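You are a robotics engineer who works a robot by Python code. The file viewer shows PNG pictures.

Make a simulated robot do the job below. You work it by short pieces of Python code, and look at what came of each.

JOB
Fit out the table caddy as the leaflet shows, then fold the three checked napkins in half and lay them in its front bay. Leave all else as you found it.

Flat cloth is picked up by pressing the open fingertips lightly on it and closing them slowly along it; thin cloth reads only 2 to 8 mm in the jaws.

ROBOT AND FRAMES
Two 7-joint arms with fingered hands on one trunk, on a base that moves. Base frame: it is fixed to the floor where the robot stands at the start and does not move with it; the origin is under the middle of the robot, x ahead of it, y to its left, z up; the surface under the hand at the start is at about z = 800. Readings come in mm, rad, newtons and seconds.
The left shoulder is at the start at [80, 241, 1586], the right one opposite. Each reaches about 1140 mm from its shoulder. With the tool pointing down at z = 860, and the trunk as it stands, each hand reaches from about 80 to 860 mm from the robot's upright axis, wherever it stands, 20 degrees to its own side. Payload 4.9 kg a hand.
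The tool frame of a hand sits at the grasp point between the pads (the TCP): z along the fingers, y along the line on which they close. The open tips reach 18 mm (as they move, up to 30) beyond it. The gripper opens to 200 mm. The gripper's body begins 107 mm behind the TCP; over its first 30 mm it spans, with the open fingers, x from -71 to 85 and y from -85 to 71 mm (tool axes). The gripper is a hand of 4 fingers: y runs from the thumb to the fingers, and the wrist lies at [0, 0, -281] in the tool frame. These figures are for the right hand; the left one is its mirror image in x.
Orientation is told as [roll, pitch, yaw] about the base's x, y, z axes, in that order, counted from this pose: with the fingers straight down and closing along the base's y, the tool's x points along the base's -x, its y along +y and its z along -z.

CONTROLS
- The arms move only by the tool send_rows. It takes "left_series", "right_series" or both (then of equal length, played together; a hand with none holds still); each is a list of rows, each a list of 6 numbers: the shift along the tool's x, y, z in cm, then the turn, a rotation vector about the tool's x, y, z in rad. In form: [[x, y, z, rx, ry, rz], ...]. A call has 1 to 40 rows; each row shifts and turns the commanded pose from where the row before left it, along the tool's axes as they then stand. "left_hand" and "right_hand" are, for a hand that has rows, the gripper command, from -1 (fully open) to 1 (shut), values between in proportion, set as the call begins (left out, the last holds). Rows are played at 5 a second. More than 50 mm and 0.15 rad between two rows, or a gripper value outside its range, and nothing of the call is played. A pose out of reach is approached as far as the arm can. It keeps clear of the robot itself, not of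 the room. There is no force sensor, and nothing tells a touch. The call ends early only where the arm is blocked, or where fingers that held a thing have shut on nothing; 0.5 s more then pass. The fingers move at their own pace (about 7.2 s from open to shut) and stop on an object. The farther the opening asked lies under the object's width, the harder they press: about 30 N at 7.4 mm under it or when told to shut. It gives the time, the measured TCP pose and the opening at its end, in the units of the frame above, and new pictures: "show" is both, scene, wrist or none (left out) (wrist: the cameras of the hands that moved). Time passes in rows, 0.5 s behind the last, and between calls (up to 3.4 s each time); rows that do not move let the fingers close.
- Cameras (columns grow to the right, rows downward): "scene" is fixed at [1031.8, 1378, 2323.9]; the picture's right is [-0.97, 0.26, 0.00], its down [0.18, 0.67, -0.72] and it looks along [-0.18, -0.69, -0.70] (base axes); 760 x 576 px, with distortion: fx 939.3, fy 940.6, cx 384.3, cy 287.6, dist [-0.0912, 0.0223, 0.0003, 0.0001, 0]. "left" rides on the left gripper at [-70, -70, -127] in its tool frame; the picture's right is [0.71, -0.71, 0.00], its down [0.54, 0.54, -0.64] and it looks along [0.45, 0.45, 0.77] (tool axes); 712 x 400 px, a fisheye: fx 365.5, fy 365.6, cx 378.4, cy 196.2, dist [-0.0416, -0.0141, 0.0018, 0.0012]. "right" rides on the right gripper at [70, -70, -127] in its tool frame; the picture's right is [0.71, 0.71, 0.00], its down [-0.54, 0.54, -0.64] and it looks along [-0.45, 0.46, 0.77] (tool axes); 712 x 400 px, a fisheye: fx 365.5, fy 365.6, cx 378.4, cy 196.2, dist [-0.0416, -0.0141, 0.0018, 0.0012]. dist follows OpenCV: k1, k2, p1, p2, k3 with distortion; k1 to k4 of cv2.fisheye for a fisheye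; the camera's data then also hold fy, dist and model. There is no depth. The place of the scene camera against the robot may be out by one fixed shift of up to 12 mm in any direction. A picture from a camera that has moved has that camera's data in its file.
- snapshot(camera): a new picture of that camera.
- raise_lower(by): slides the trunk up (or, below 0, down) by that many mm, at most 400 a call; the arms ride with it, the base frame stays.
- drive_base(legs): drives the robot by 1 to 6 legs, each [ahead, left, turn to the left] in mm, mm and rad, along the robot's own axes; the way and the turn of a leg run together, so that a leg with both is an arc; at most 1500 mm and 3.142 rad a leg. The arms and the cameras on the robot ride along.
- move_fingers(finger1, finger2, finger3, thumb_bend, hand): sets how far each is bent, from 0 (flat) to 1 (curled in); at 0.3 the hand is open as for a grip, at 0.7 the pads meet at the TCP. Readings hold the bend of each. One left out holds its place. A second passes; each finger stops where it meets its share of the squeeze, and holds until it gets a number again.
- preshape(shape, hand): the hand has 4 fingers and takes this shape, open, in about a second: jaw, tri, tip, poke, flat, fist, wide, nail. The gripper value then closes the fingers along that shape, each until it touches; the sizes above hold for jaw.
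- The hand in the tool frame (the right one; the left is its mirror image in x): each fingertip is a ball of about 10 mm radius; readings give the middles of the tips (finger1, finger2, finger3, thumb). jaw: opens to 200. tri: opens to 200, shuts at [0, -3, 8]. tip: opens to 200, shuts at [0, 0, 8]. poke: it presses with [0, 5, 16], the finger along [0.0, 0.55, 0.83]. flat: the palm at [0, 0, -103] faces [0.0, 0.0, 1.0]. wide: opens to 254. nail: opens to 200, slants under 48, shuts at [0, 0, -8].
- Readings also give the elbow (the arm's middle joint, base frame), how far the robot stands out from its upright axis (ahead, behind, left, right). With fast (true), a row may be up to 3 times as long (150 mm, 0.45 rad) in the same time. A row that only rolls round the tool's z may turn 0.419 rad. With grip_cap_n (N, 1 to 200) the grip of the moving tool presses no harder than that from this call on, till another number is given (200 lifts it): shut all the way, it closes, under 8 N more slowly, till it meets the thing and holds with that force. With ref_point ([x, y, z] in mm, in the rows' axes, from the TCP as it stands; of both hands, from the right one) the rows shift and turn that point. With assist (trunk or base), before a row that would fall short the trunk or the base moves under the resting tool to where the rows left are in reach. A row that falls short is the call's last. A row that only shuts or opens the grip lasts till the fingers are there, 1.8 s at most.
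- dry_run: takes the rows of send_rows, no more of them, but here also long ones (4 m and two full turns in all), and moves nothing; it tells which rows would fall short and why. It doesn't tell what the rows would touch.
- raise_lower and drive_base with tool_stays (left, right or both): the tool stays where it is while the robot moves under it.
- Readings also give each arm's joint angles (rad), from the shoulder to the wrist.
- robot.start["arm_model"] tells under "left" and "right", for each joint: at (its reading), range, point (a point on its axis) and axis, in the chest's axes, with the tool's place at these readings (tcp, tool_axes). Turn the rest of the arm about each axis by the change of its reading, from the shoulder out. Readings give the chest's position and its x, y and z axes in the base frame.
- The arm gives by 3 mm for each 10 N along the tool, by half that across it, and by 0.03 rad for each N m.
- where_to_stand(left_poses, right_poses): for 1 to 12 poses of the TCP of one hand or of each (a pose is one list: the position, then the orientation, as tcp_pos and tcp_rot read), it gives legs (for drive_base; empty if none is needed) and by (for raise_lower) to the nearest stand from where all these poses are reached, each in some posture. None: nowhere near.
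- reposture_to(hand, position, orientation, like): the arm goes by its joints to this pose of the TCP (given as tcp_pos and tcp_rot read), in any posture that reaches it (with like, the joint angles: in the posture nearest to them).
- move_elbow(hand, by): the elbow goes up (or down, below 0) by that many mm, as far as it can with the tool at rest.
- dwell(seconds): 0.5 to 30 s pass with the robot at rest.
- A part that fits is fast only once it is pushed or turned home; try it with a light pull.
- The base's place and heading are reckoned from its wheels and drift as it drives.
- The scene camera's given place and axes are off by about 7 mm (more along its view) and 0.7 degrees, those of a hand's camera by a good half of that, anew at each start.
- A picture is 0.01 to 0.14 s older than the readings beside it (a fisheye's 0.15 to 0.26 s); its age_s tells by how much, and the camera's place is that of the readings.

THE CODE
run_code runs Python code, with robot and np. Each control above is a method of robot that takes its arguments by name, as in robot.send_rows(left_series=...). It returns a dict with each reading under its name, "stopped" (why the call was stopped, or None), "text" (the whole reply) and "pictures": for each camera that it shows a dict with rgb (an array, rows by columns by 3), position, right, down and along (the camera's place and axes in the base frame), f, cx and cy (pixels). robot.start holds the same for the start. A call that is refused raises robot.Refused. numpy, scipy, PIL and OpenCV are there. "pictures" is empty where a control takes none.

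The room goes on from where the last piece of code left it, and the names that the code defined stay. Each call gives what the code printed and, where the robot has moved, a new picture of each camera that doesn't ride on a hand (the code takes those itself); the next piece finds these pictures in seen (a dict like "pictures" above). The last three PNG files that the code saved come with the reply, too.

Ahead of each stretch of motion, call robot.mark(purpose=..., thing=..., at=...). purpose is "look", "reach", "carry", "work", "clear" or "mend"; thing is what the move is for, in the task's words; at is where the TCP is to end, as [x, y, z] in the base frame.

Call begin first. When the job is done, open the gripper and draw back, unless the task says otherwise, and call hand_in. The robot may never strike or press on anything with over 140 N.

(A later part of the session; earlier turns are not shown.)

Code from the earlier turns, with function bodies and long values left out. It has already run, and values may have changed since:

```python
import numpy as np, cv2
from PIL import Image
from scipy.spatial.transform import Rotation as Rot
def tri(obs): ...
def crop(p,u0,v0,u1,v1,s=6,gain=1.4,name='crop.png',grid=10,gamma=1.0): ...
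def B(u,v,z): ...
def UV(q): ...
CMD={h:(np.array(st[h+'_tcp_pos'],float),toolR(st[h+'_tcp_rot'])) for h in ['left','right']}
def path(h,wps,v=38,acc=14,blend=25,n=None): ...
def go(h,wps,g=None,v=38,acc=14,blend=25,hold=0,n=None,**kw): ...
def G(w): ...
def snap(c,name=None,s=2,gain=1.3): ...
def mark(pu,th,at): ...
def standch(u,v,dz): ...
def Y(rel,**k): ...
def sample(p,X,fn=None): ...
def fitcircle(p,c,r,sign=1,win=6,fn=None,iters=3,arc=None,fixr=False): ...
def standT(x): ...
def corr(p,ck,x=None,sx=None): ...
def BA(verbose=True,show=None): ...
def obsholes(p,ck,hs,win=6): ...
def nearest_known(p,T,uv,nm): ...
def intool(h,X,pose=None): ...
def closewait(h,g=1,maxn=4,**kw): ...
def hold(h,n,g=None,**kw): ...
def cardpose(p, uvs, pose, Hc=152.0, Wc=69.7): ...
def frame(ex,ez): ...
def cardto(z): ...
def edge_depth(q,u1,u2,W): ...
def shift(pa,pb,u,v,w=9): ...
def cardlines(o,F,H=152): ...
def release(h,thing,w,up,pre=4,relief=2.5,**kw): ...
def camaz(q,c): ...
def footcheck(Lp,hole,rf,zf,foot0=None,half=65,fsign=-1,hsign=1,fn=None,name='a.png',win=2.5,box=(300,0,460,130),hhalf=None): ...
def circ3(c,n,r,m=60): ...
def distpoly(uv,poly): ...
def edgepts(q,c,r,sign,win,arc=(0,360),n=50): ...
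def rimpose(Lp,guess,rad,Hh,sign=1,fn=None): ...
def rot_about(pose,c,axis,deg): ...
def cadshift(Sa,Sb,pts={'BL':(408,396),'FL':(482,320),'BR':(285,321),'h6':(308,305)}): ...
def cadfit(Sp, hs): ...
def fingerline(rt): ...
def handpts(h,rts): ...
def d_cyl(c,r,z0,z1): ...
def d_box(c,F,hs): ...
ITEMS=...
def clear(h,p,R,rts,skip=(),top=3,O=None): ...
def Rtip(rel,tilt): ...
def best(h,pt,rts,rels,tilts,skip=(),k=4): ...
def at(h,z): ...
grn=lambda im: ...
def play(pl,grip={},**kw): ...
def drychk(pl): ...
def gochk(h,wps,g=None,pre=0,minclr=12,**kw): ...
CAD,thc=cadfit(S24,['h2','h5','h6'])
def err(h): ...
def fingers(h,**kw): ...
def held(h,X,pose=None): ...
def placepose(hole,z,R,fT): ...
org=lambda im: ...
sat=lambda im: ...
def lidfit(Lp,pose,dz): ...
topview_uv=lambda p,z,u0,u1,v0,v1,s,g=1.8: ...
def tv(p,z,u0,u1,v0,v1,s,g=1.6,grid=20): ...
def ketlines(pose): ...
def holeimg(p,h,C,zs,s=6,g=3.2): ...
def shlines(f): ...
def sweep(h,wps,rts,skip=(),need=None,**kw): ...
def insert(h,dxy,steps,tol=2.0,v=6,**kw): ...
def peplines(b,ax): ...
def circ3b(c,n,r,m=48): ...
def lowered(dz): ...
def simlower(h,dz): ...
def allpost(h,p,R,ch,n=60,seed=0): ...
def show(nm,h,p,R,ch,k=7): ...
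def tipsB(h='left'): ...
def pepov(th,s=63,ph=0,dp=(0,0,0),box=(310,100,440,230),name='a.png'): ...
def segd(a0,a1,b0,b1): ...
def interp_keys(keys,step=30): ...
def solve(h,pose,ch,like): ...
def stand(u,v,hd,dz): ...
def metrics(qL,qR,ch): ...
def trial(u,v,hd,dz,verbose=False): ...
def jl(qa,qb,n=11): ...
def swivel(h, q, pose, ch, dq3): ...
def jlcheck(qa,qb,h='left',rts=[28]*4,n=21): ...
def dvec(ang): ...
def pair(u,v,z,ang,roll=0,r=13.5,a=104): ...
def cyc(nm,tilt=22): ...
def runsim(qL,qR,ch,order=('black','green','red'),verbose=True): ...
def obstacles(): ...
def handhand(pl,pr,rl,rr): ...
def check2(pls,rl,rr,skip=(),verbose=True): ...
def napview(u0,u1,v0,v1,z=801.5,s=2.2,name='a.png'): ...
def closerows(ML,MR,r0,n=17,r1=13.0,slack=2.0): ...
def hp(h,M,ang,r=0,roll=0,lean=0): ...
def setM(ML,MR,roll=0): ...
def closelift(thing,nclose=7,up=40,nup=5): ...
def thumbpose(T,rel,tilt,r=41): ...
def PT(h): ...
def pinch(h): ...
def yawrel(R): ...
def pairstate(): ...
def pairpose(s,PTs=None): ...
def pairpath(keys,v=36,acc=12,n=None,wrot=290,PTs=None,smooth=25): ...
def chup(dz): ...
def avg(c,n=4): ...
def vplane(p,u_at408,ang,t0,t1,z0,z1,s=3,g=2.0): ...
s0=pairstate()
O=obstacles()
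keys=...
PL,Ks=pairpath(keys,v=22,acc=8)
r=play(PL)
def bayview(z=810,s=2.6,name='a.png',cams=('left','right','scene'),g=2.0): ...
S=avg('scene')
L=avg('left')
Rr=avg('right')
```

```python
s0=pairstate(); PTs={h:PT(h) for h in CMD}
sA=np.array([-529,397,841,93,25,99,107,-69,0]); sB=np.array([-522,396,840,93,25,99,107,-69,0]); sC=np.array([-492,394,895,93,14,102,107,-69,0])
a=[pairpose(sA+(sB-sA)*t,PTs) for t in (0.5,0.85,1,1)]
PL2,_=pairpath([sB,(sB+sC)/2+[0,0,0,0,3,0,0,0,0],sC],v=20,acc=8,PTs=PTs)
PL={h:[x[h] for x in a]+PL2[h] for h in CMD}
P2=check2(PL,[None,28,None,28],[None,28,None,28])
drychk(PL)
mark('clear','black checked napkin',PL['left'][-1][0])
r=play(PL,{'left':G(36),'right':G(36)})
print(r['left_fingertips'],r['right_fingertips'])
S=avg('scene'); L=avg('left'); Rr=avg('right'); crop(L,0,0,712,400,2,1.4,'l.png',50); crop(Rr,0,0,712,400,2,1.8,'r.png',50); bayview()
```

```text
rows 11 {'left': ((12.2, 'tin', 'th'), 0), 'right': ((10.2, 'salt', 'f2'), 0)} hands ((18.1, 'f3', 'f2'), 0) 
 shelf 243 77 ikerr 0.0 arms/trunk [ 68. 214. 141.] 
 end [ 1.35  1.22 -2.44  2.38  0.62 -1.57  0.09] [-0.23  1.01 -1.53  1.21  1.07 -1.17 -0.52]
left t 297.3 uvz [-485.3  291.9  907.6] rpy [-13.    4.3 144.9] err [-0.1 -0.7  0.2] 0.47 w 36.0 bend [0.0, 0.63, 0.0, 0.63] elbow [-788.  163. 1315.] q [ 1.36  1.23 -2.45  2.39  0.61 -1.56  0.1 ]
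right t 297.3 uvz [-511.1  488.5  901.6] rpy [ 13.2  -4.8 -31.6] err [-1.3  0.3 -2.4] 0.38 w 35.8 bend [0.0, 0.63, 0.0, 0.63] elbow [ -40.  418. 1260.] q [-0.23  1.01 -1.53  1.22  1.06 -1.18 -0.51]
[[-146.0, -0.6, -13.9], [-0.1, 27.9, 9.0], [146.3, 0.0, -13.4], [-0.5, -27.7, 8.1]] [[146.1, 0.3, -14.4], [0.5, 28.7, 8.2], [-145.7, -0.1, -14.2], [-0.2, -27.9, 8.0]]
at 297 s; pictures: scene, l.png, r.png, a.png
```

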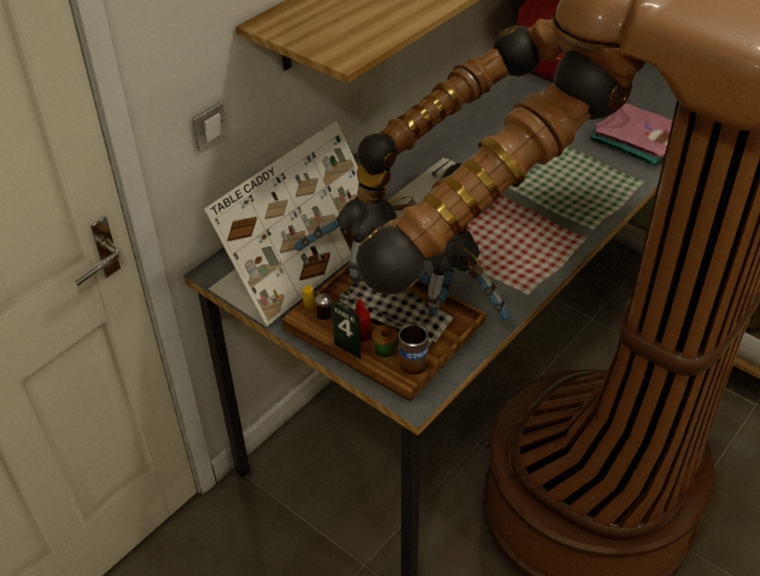

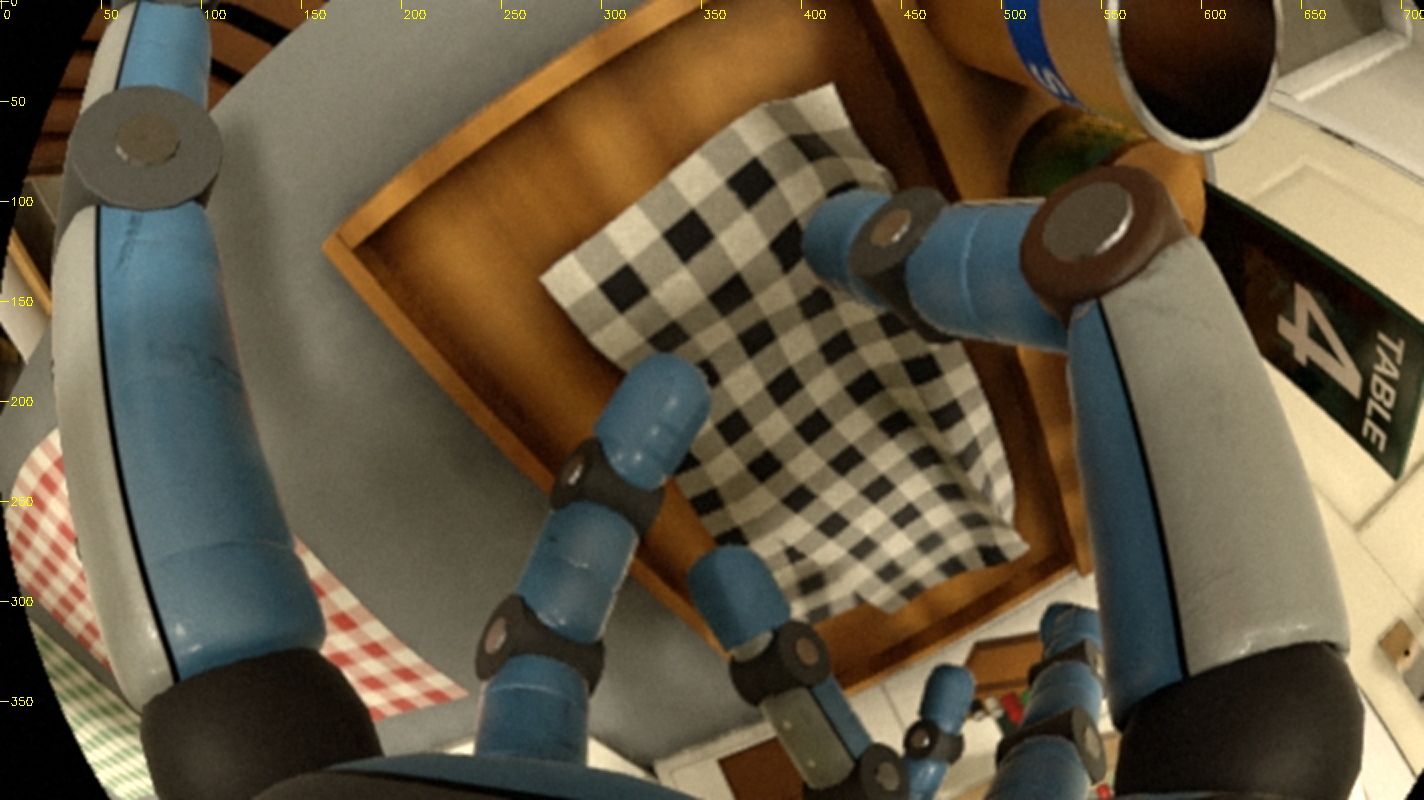

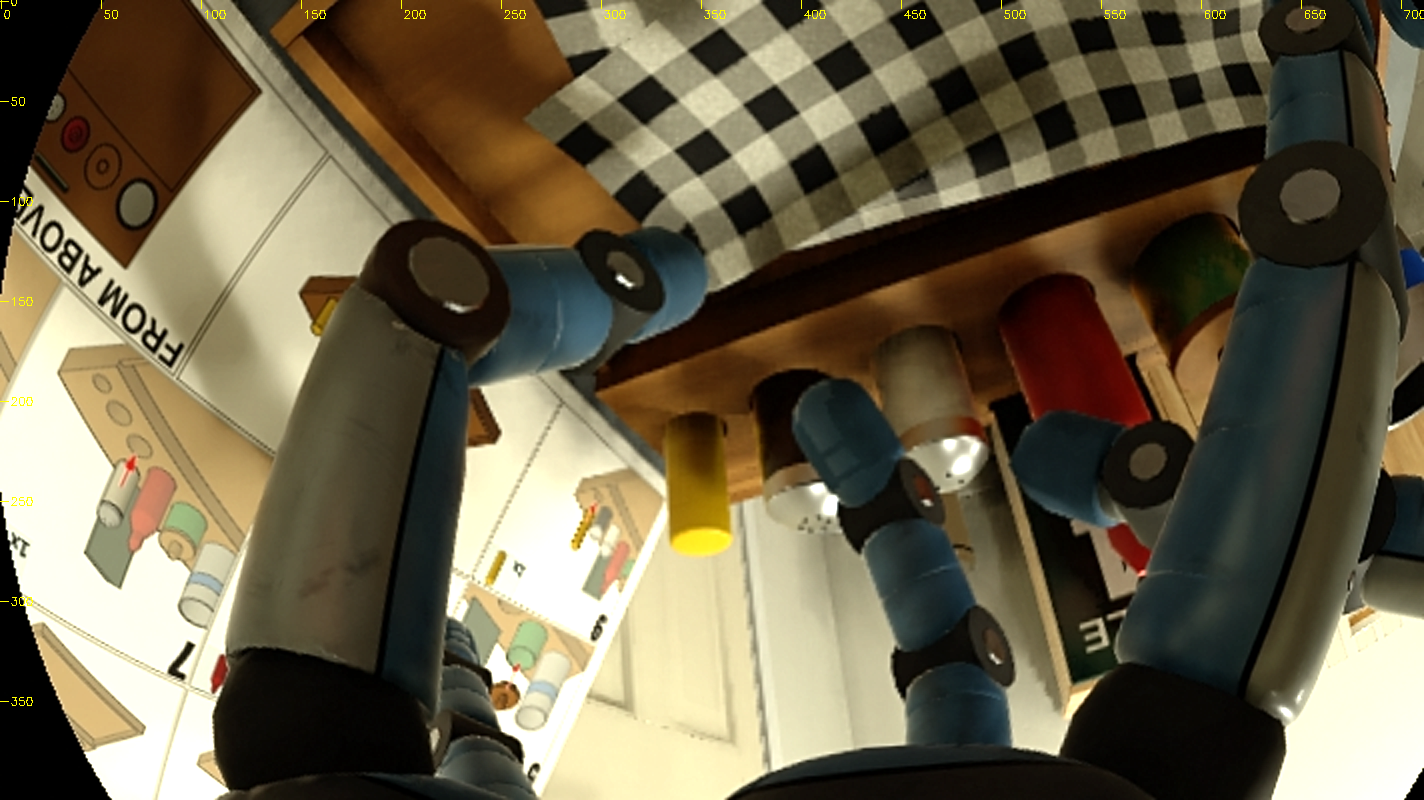

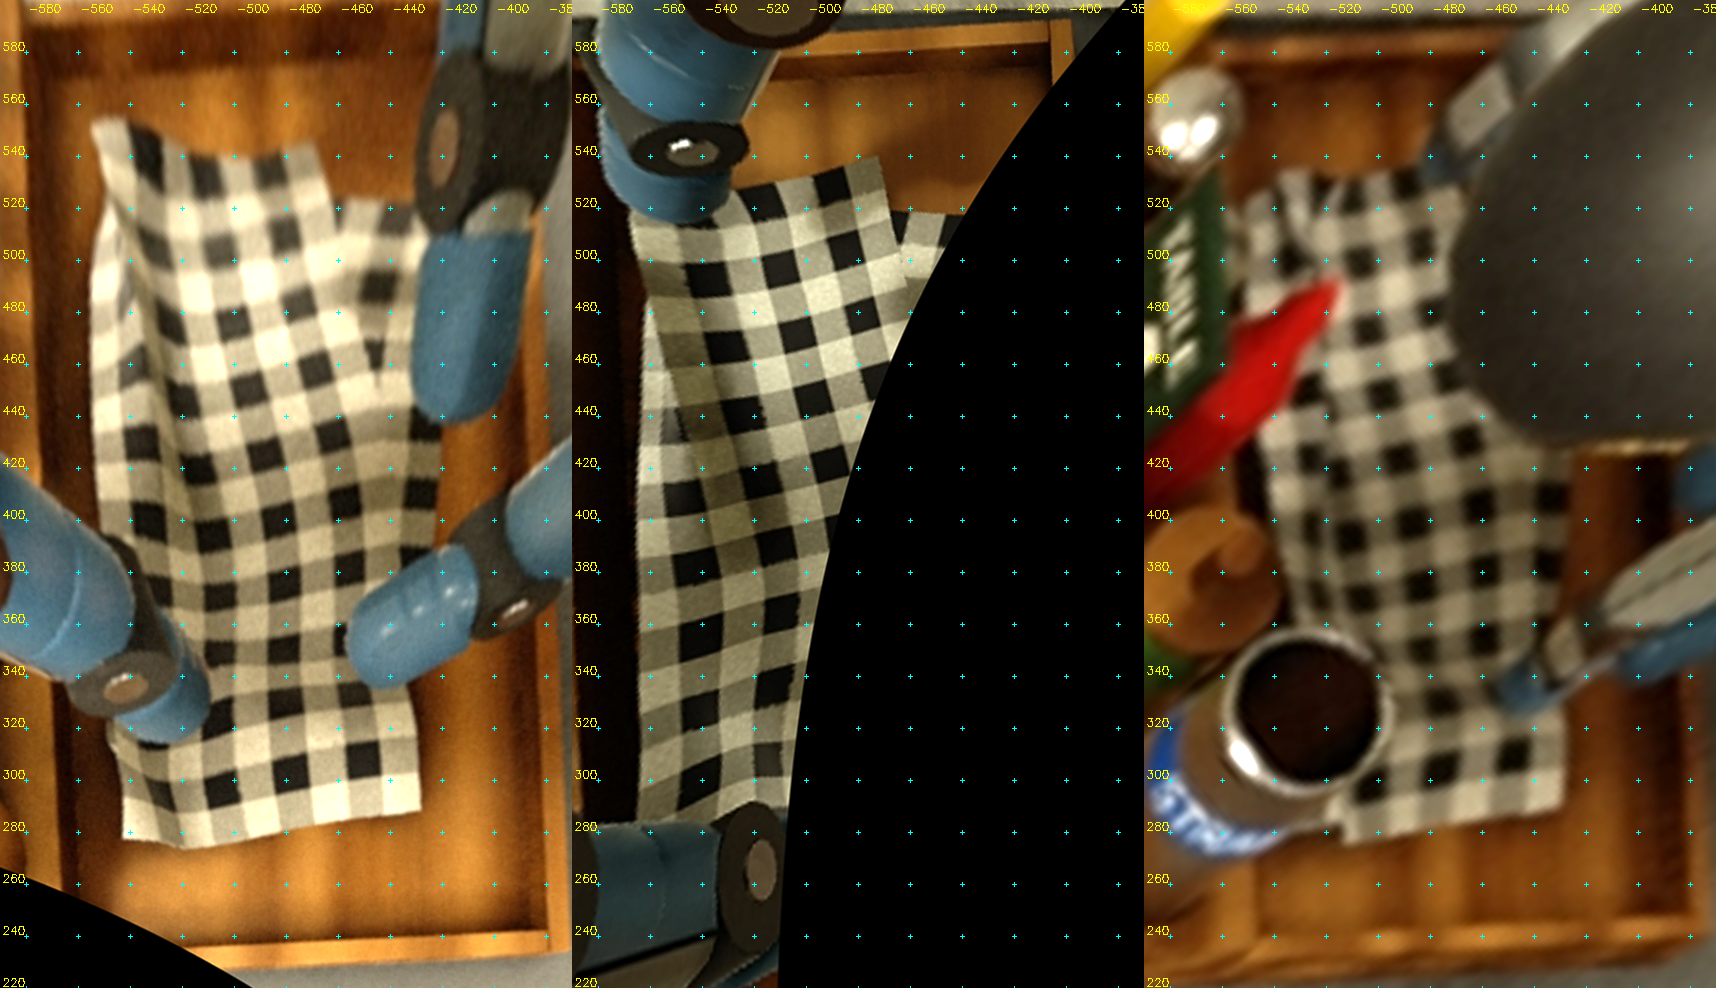

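```python
crop(L,380,240,530,330,8,1.5,'l.png',10); crop(Rr,240,0,420,150,7,1.9,'r.png',10)
Sc=corr(S,'scene'); Lc=corr(L,'left'); Rc=corr(Rr,'right')
ims=[]
for z in (806,809,812):
    a=tv(Lc,z,-570,-400,440,570,3.2,1.6,20).astype(float); b=tv(Rc,z,-570,-400,440,570,3.2,2.0,20).astype(float)
    ims.append(np.dstack([a[...,1],b[...,1],b[...,1]]).astype(np.uint8))
Image.fromarray(np.hstack(ims)).save('a.png')
```

```text
at 297 s; pictures: l.png, r.png, a.png
```

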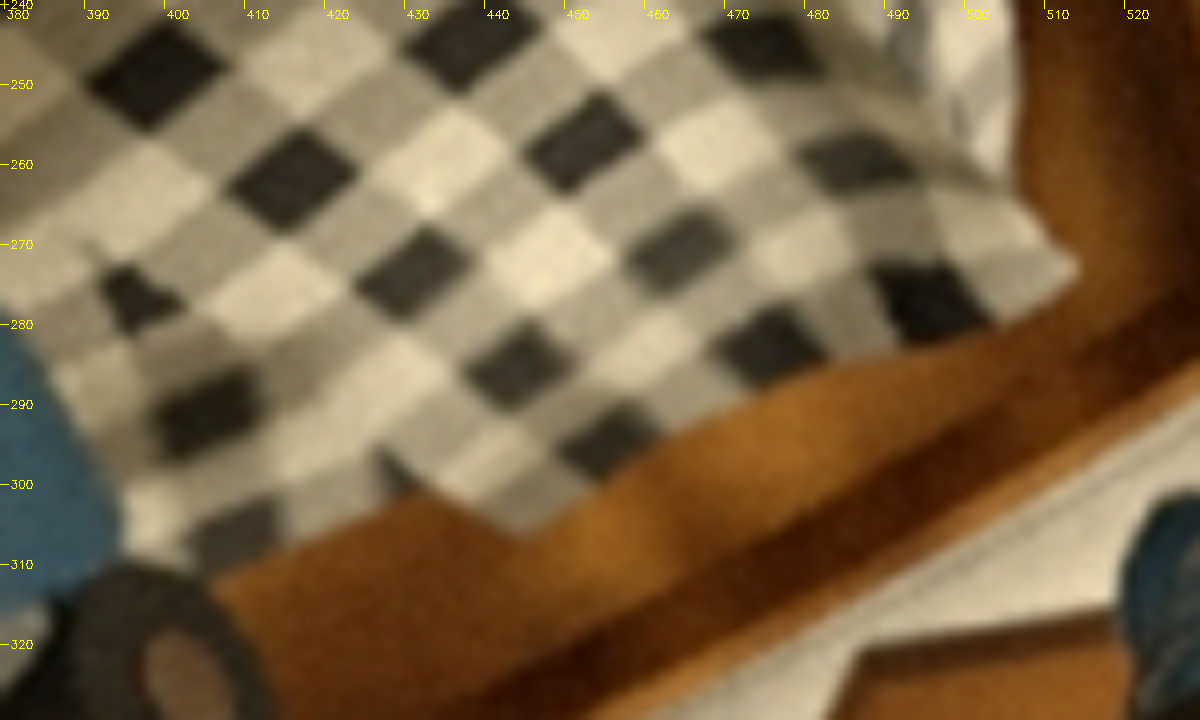

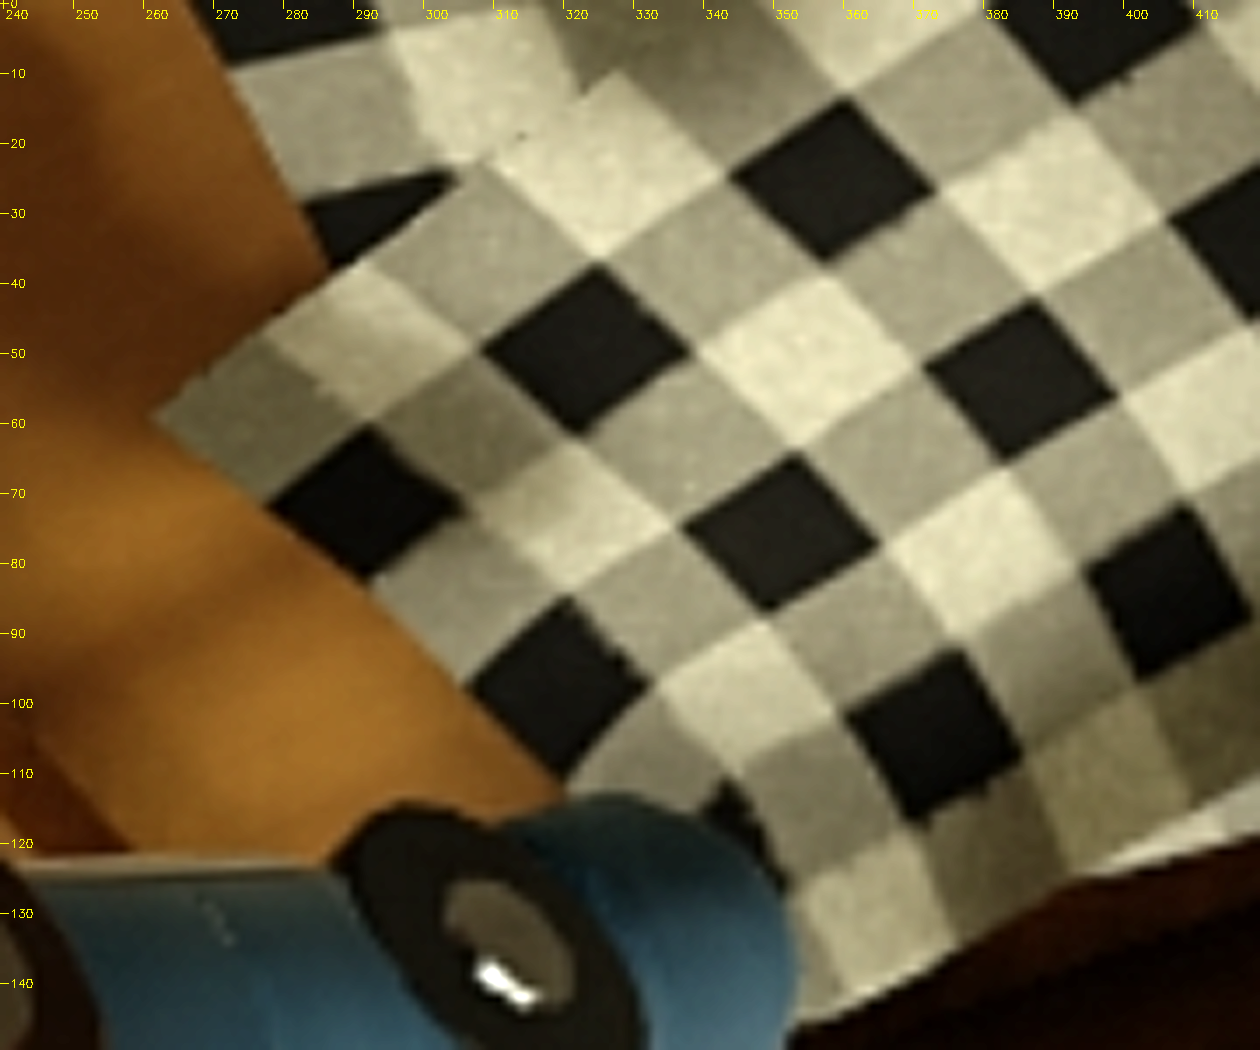

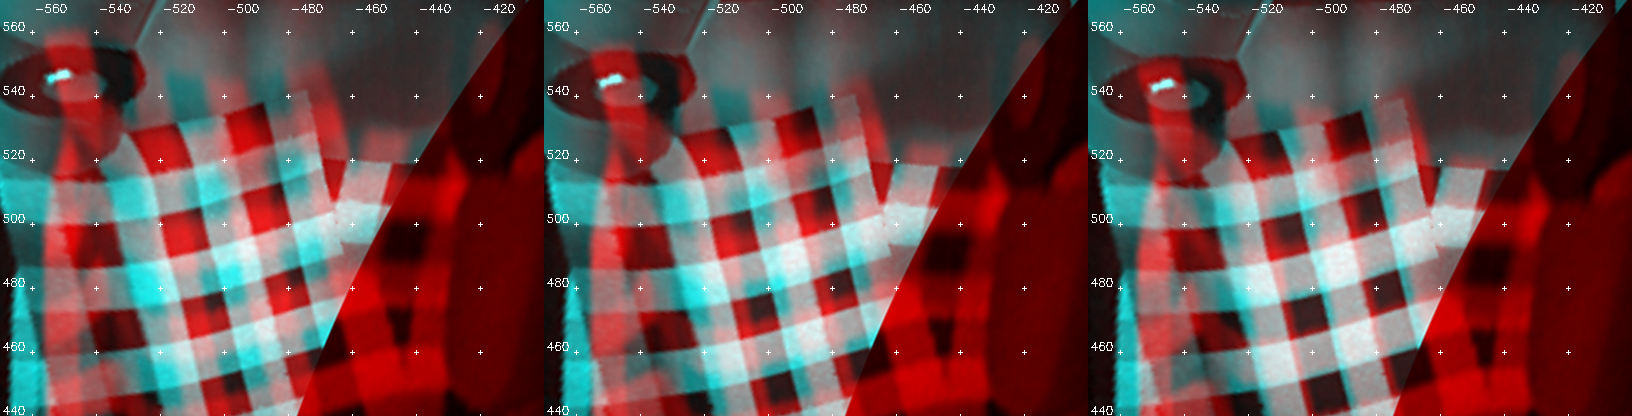

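```python
for a,b in (((445,306.3),(261,59)),((455.5,295),(291.3,72)),((444,285.3),(323,49.5)),((431,274),(358.5,25.5)),((464.3,271),(350.5,76)),((452.5,257.3),(385,54)),((476,283),(319,98)),((486.5,260),(372.5,105)),((432.5,300.8),(287,37.5))):
    X,e=tri([(Lc,a),(Rc,b)]); print(UV(X).round(1),e)
```

```text
[-470.7  538.4  814.2] [array([0., 0.]), array([ 0. , -0.1])]
[-486.6  526.   815.9] [array([0.4, 0.1]), array([ 0. , -0.7])]
[-481.3  502.2  815.4] [array([0.6, 0.1]), array([ 0., -1.])]
[-475.8  477.8  814.5] [array([0.6, 0.1]), array([ 0.1, -0.9])]
[-505.3  495.2  816.3] [array([0.5, 0.1]), array([ 0. , -0.8])]
[-500.6  471.   813.8] [array([0.4, 0.1]), array([ 0. , -0.6])]
[-510.7  519.1  818.9] [array([0.1, 0. ]), array([ 0. , -0.2])]
[-528.8  490.5  820.9] [array([0.4, 0.1]), array([ 0. , -0.7])]
[-463.6  516.3  816.5] [array([0.9, 0.2]), array([ 0.1, -1.6])]
at 297 s; pictures: none, as the robot has not moved
```

```python
def tippose(T,rel,lean,tip=(146.3,0,-13.4)):
    R=Y(rel); R=R@Rot.from_rotvec([0,-np.radians(lean),0]).as_matrix()
    return (np.array(T)-R@np.array(tip),R)
p,R=tippose(B(-481,530,818),186,17); print(UV(p),UV(p+R@[0,28,8]),UV(p+R@[-146,0,-14]),UV(p+R@[0,0,-281]))
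def mat(nap,x,y):
    a,b,c,d=[np.array(q,float) for q in nap]; s,t=x/260,y/260
    return a*(1-s)*(1-t)+b*s*(1-t)+c*s*t+d*(1-s)*t
RED=[(-255,206),(3,203),(12,463),(-247,468)]
ml,mr=mat(RED,29,113.5),mat(RED,231,113.5); print(ml,mr)
pR=hp('right',B(mr[0],mr[1],862),-1)
wR=[(B(-440,478,935),Y(15)),(B(-230,410,930),Y(-30)),pR]
PR=path('right',wR,v=40,blend=60)
wL=[(B(-470,315,915),tippose(B(0,0,0),195,0)[1]),tippose(B(-481,530,850),186,17),tippose(B(-481,530,821),186,17)]
PLf=[CMD['left']]*5+path('left',wL,v=24,acc=8,blend=25)
PL={'left':PLf,'right':PR}; print(len(PLf),len(PR))
P2=check2(PL,[None,28,None,28],[None,41,None,41])
drychk(PL)
```

```text
[-465.96617635  386.96272267  847.95949667] [-437.87507396  387.56335915  840.30905862] [-451.79971694  252.17786484  904.03403214] [-474.55386372  468.66911007 1116.6811331 ]
[-222.6820784   319.94107988] [-21.89676775 316.93199704]
17 17
rows 17 {'left': ((8.2, 'table', 'f3'), 16), 'right': ((34.0, 'leaflet', 'f3'), 0)} hands ((-0.3, 'f2', 'f1'), 3) 
 shelf 140 64 ikerr 0.0 arms/trunk [ 60. 228. 154.] 
 end [ 1.15  1.24 -2.25  1.91  1.25 -1.25 -0.55] [ 1.22  0.85 -2.34  2.26  0.58 -1.58  1.09]
at 297 s; pictures: scene
```

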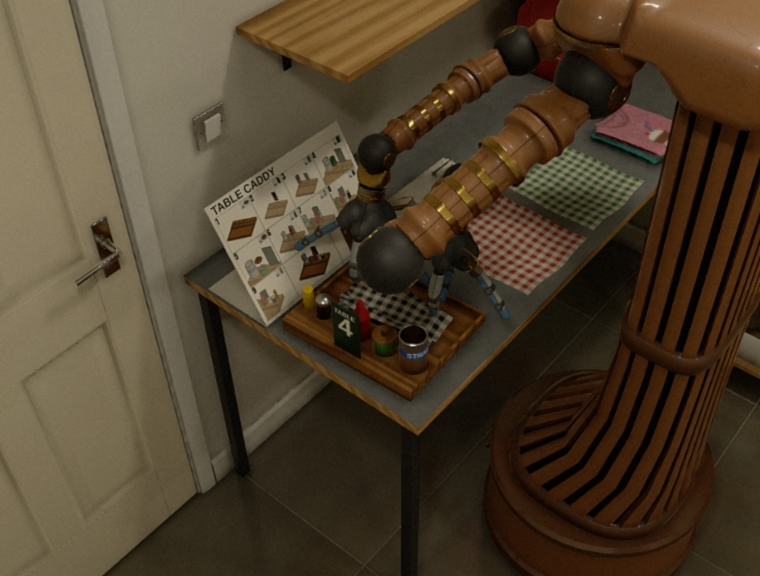

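```python
wR=[(B(-420,494,930),Y(27)),(B(-250,445,930),Y(-5)),pR]
PR=path('right',wR,v=42,blend=50)
PLf=[CMD['left']]*5+path('left',wL,v=24,acc=8,blend=25)
PL={'left':PLf,'right':PR}; print(len(PLf),len(PR))
P2=check2(PL,[None,28,None,28],[None,41,None,41])
hh=min(handhand(a,b,[None,28,None,28],[None,41,None,41])[0] for a,b in zip(P2['left'],P2['right']))
assert hh>10
drychk(PL)
mark('mend','black checked napkin',PLf[-1][0])
r=play(PL,{'right':G(62)})
print(UV(tipsB('left')).round(1))
L=avg('left'); Rr=avg('right'); S=avg('scene'); crop(L,0,0,712,400,2,1.4,'l.png',50); crop(Rr,0,0,712,400,2,1.4,'r.png',50); bayview(814,cams=('left','scene'))
```

```text
17 19
rows 19 {'left': ((8.2, 'table', 'f3'), 16), 'right': ((33.5, 'leaflet', 'f3'), 0)} hands ((15.6, 'f3', 'f2'), 1) 
 shelf 140 53 ikerr 0.0 arms/trunk [ 80. 228. 155.] 
 end [ 1.15  1.24 -2.25  1.91  1.25 -1.25 -0.55] [ 1.25  0.83 -2.34  2.26  0.56 -1.6   1.06]
left t 302.1 uvz [-466.2  386.8  851.7] rpy [  0.4 -16.7 131.4] err [-0.3 -0.2  0.7] 0.55 w 35.8 bend [0.0, 0.63, 0.0, 0.63] elbow [-762.  242. 1325.] q [ 1.17  1.24 -2.25  1.93  1.24 -1.25 -0.56]
right t 302.1 uvz [-22.6 317.4 869.3] rpy [  -0.1   -0.1 -130.9] err [-0.7  0.4 -0.7] 0.26 w 61.6 bend [0.0, 0.58, 0.0, 0.58] elbow [ 374.  194. 1175.] q [ 1.23  0.84 -2.34  2.26  0.56 -1.6   1.09]
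[[-452.5  251.6  906.9]
 [-438.1  387.2  843.3]
 [-481.6  530.   822.6]
 [-493.4  381.   843.9]]
at 302 s; pictures: scene, l.png, r.png, a.png
```

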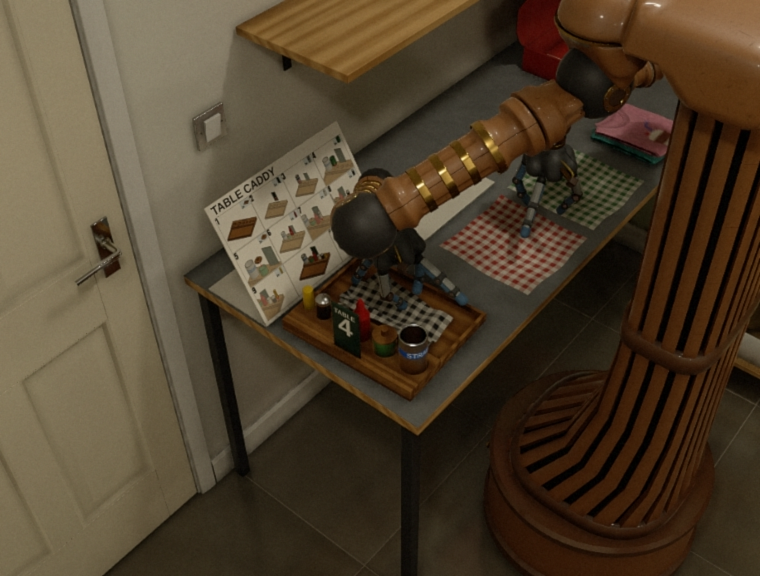

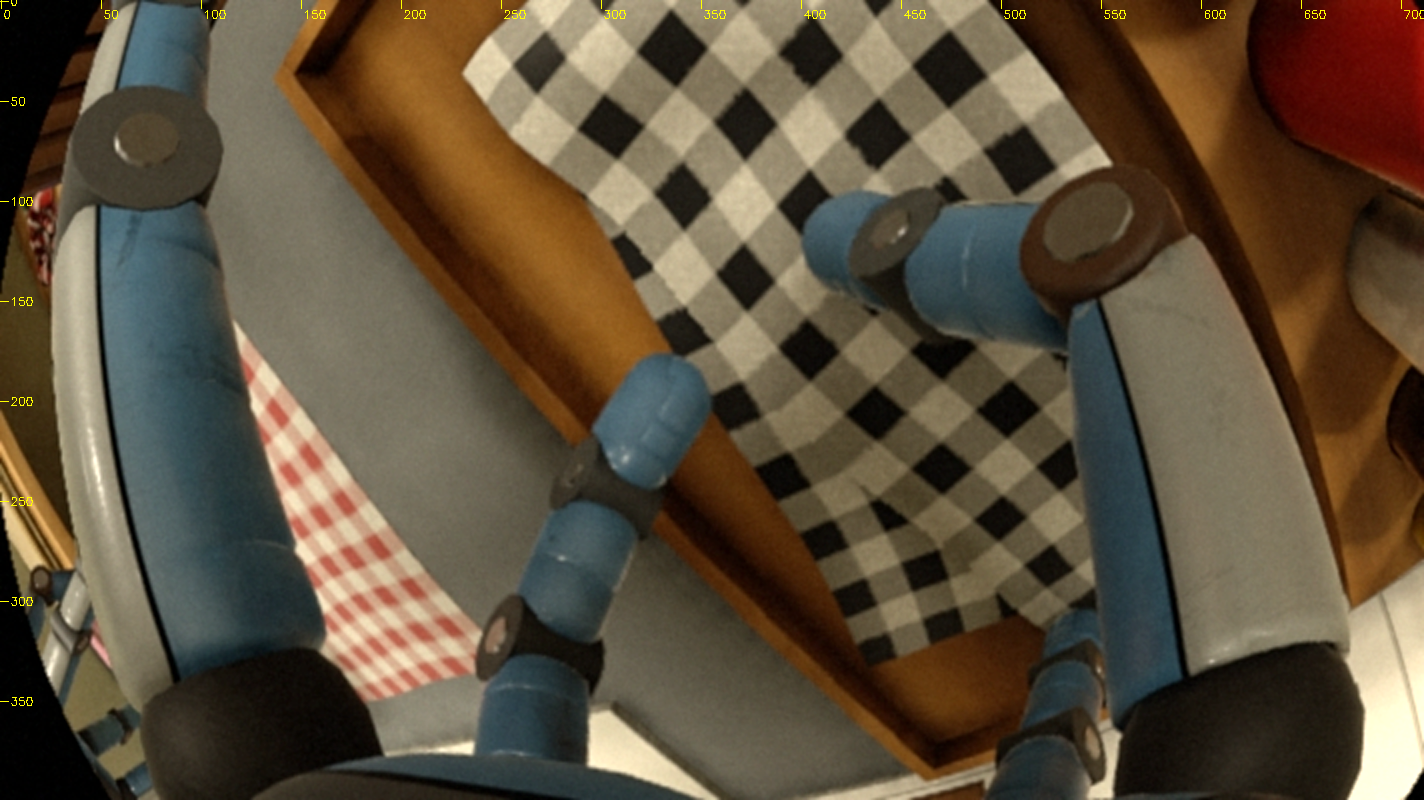

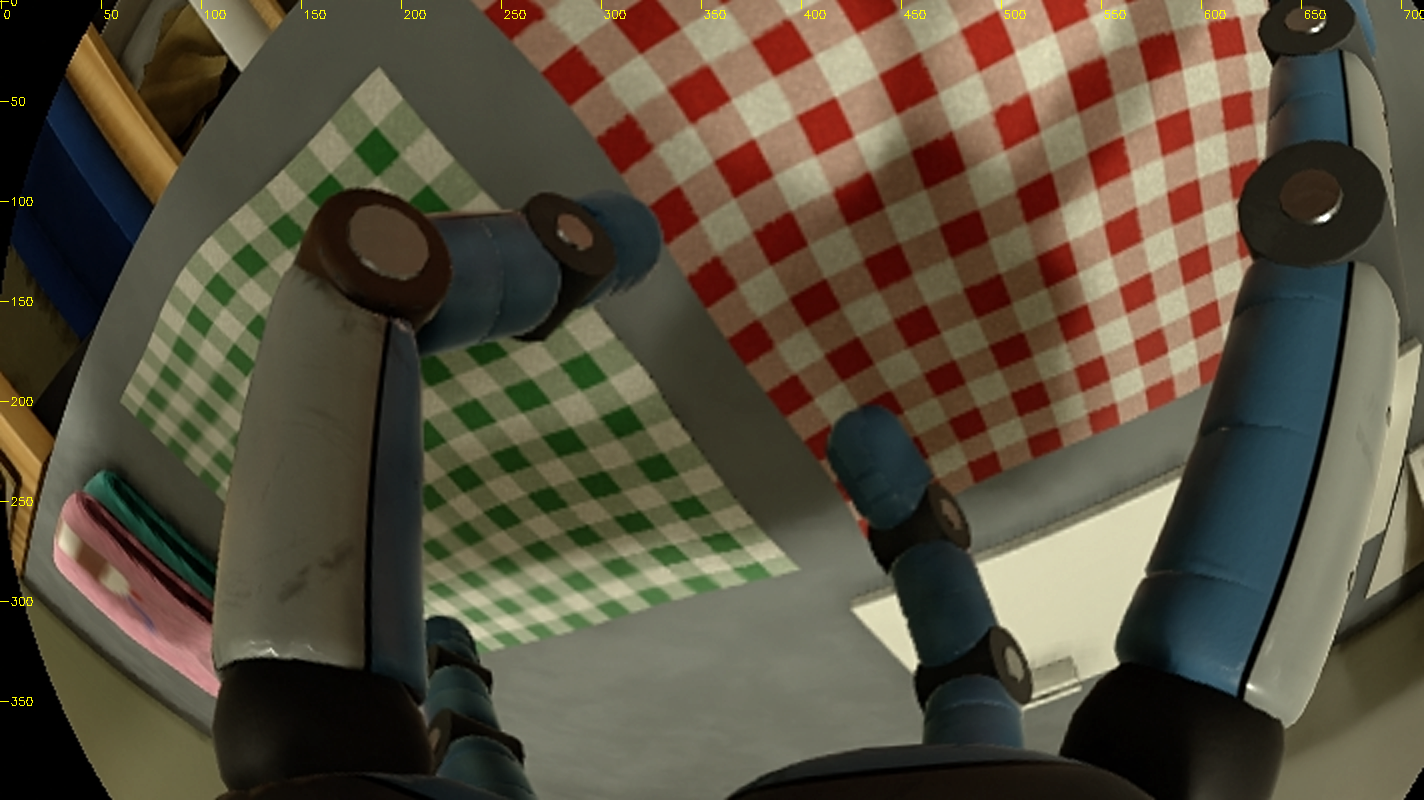

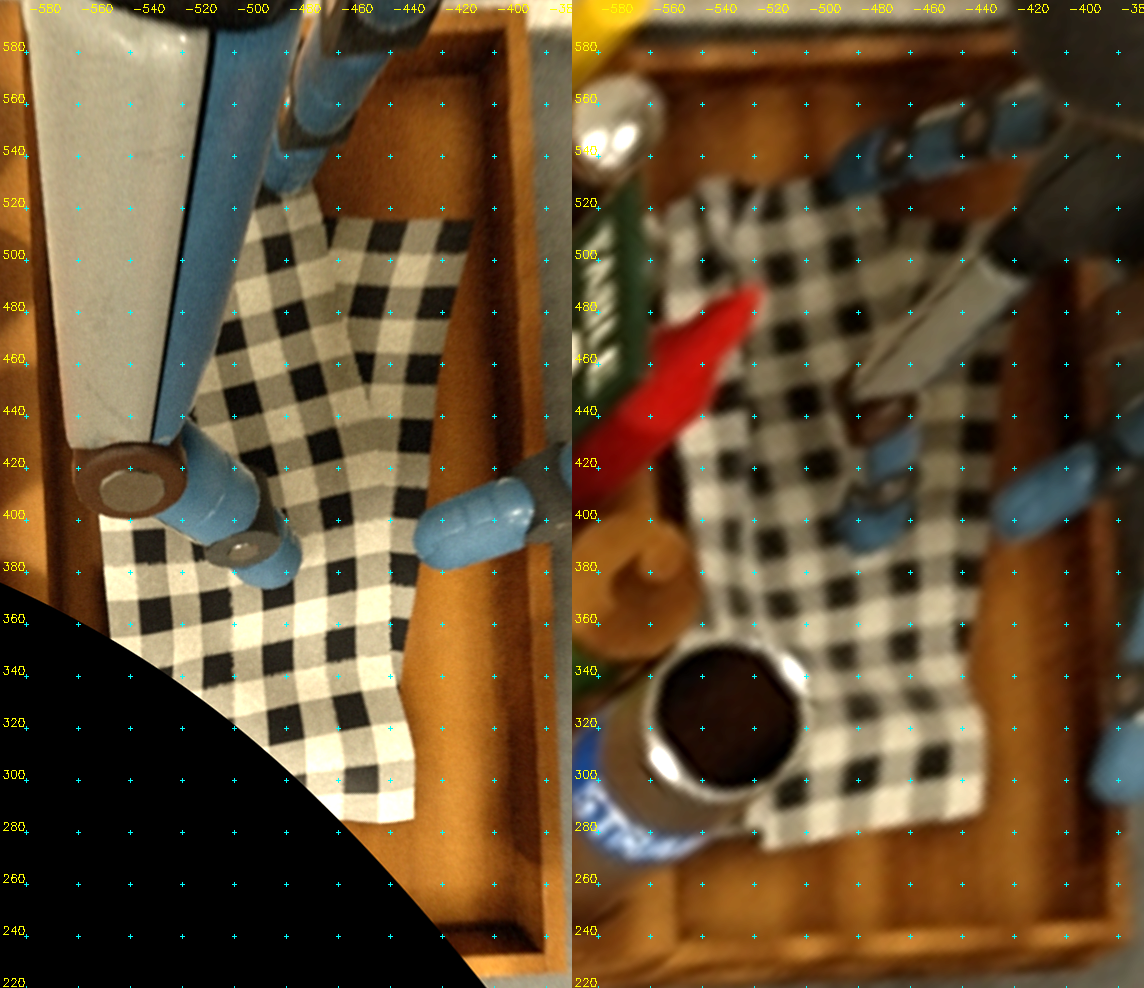

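```python
t0=UV(tipsB('left'))[2]
mark('mend','black checked napkin',tippose(B(-479.5,527.5,817.5),186,17)[0])
r=go('left',[tippose(B(-479.5,527.5,817.5),186,17)],n=2)
print(UV(tipsB('left')).round(1), r['left_fingertips'])
```

```text
left t 303.0 uvz [-464.   384.5  848.6] rpy [  0.4 -16.5 131.5] err [0.4 0.  1.1] 0.71 w 35.8 bend [0.0, 0.63, 0.0, 0.63] elbow [-762.  241. 1323.] q [ 1.17  1.23 -2.25  1.93  1.23 -1.25 -0.55]
[[-450.   249.2  903.4]
 [-436.   385.   840.2]
 [-481.1  528.6  821.2]
 [-491.2  378.7  840.8]] [[-146.0, -0.6, -13.9], [-0.1, 27.9, 9.0], [146.9, -1.3, -14.9], [-0.5, -27.7, 8.1]]
at 303 s; pictures: scene
```

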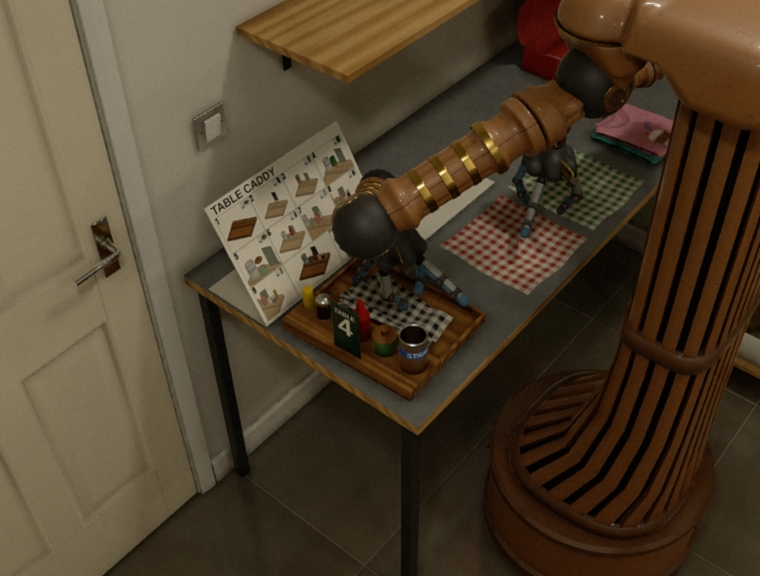

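```python
ps=[]
for t in (0.06,0.18,0.35,0.54,0.72,0.87,0.97,1):
    ps.append(tippose(B(-479.5+t*54,527.5-t*5.5,818),186-6*t,17))
mark('mend','black checked napkin',ps[-1][0])
r=play({'left':ps})
print(UV(tipsB('left')).round(1), r['left_fingertips'])
L=avg('left'); S=avg('scene'); crop(L,0,0,712,400,2,1.4,'l.png',50); bayview(814,cams=('left','scene'))
```

```text
left t 305.1 uvz [-424.8  378.   849.7] rpy [ -0.1 -16.4 125.5] err [ 0.7 -0.1  1.7] 0.64 w 35.8 bend [0.0, 0.63, 0.0, 0.63] elbow [-742.  269. 1313.] q [ 1.09  1.21 -2.25  1.96  1.19 -1.28 -0.53]
[[-424.9  241.9  904.2]
 [-396.9  375.5  841. ]
 [-424.5  519.4  819.8]
 [-452.5  375.2  842.1]] [[-146.0, -0.6, -13.9], [-0.1, 27.9, 9.0], [144.1, 0.7, -11.2], [-0.5, -27.7, 8.1]]
at 306 s; pictures: scene, l.png, a.png
```

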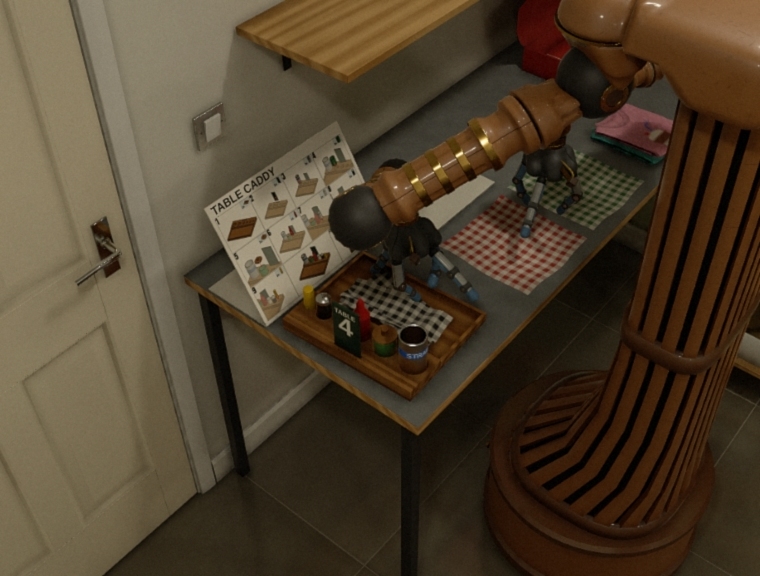

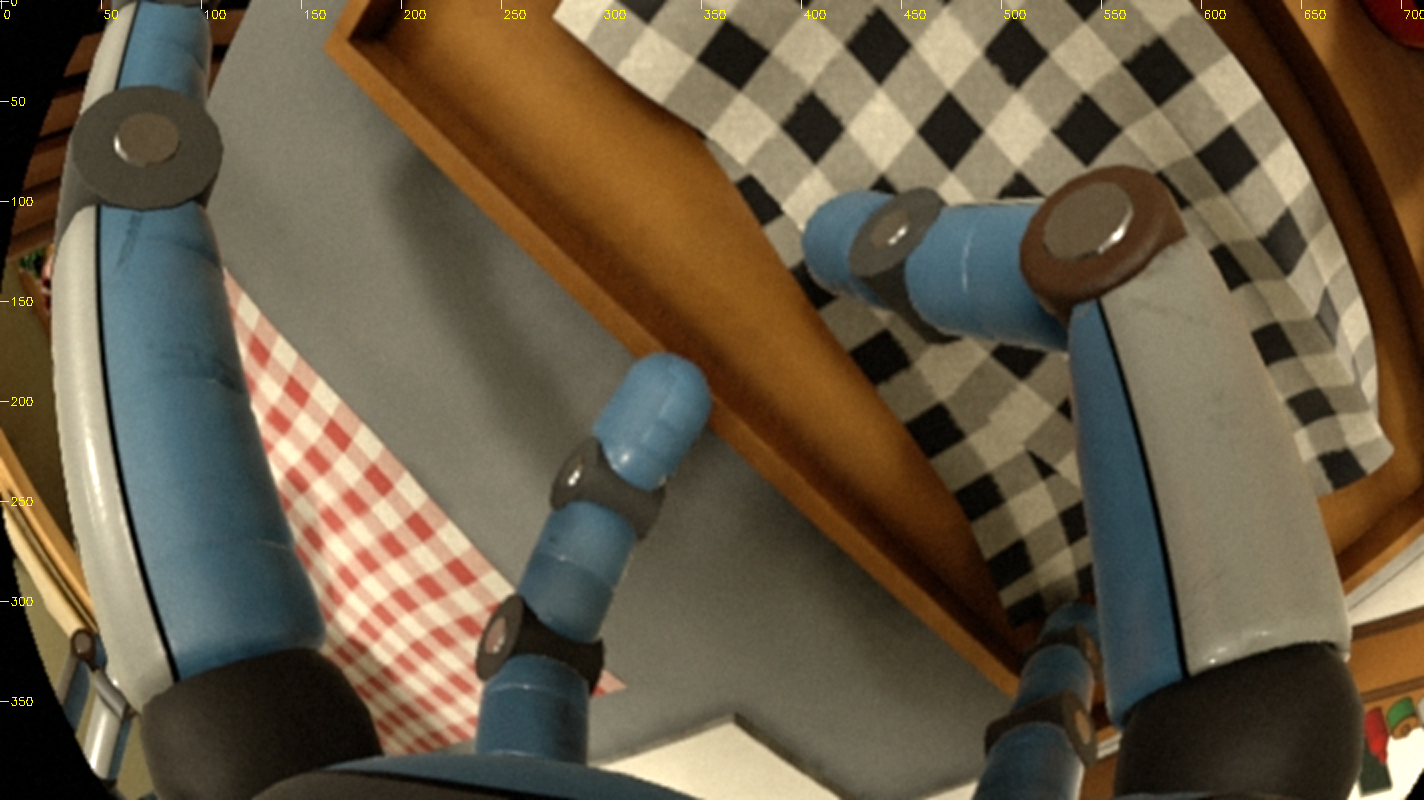

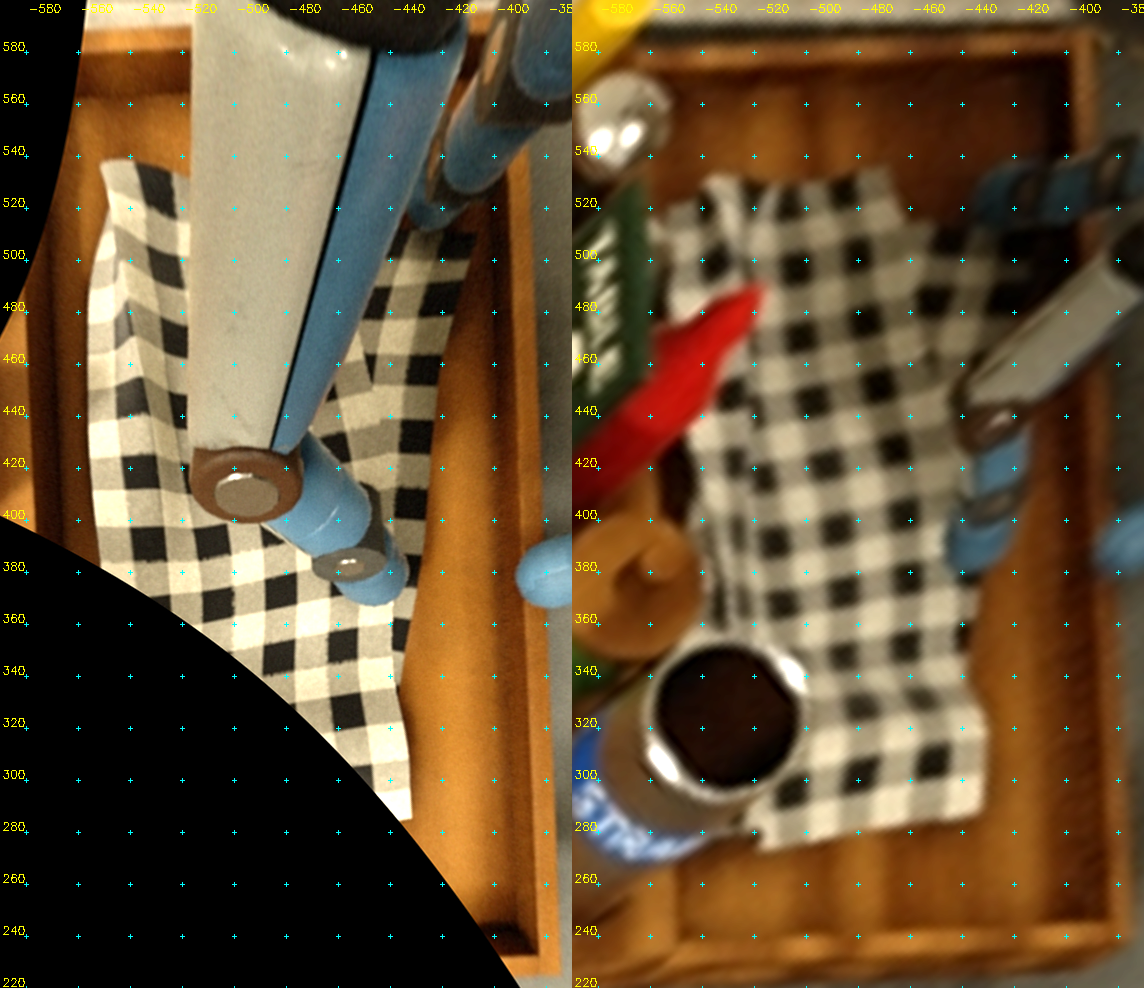

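```python
w=[tippose(B(-427,520,842),181,17),tippose(B(-488,506,842),184,17),tippose(B(-488,506,820.5),184,17)]
ps=path('left',w,v=20,acc=8,blend=14)
ps+=[tippose(B(-488+d,506-d*0.12,820.5),184-d*0.1,17) for d in (0,3,8,14,20,24)]
mark('mend','black checked napkin',ps[-1][0])
r=play({'left':ps})
print(UV(tipsB('left')).round(1), r['left_fingertips'])
L=avg('left'); S=avg('scene'); bayview(814,cams=('left','scene'))
```

```text
left t 309.4 uvz [-459.1  358.7  851.5] rpy [  0.4 -16.7 126.7] err [ 0.9 -0.6  1. ] 0.51 w 35.8 bend [0.0, 0.63, 0.0, 0.63] elbow [-765.  240. 1327.] q [ 1.18  1.24 -2.29  1.99  1.19 -1.25 -0.56]
[[-456.5  222.9  906.7]
 [-431.1  356.8  843.1]
 [-462.3  504.   822. ]
 [-486.7  355.2  843.7]] [[-146.0, -0.6, -13.9], [-0.1, 27.9, 9.0], [147.7, 0.5, -13.4], [-0.5, -27.7, 8.1]]
at 309 s; pictures: scene, a.png
```

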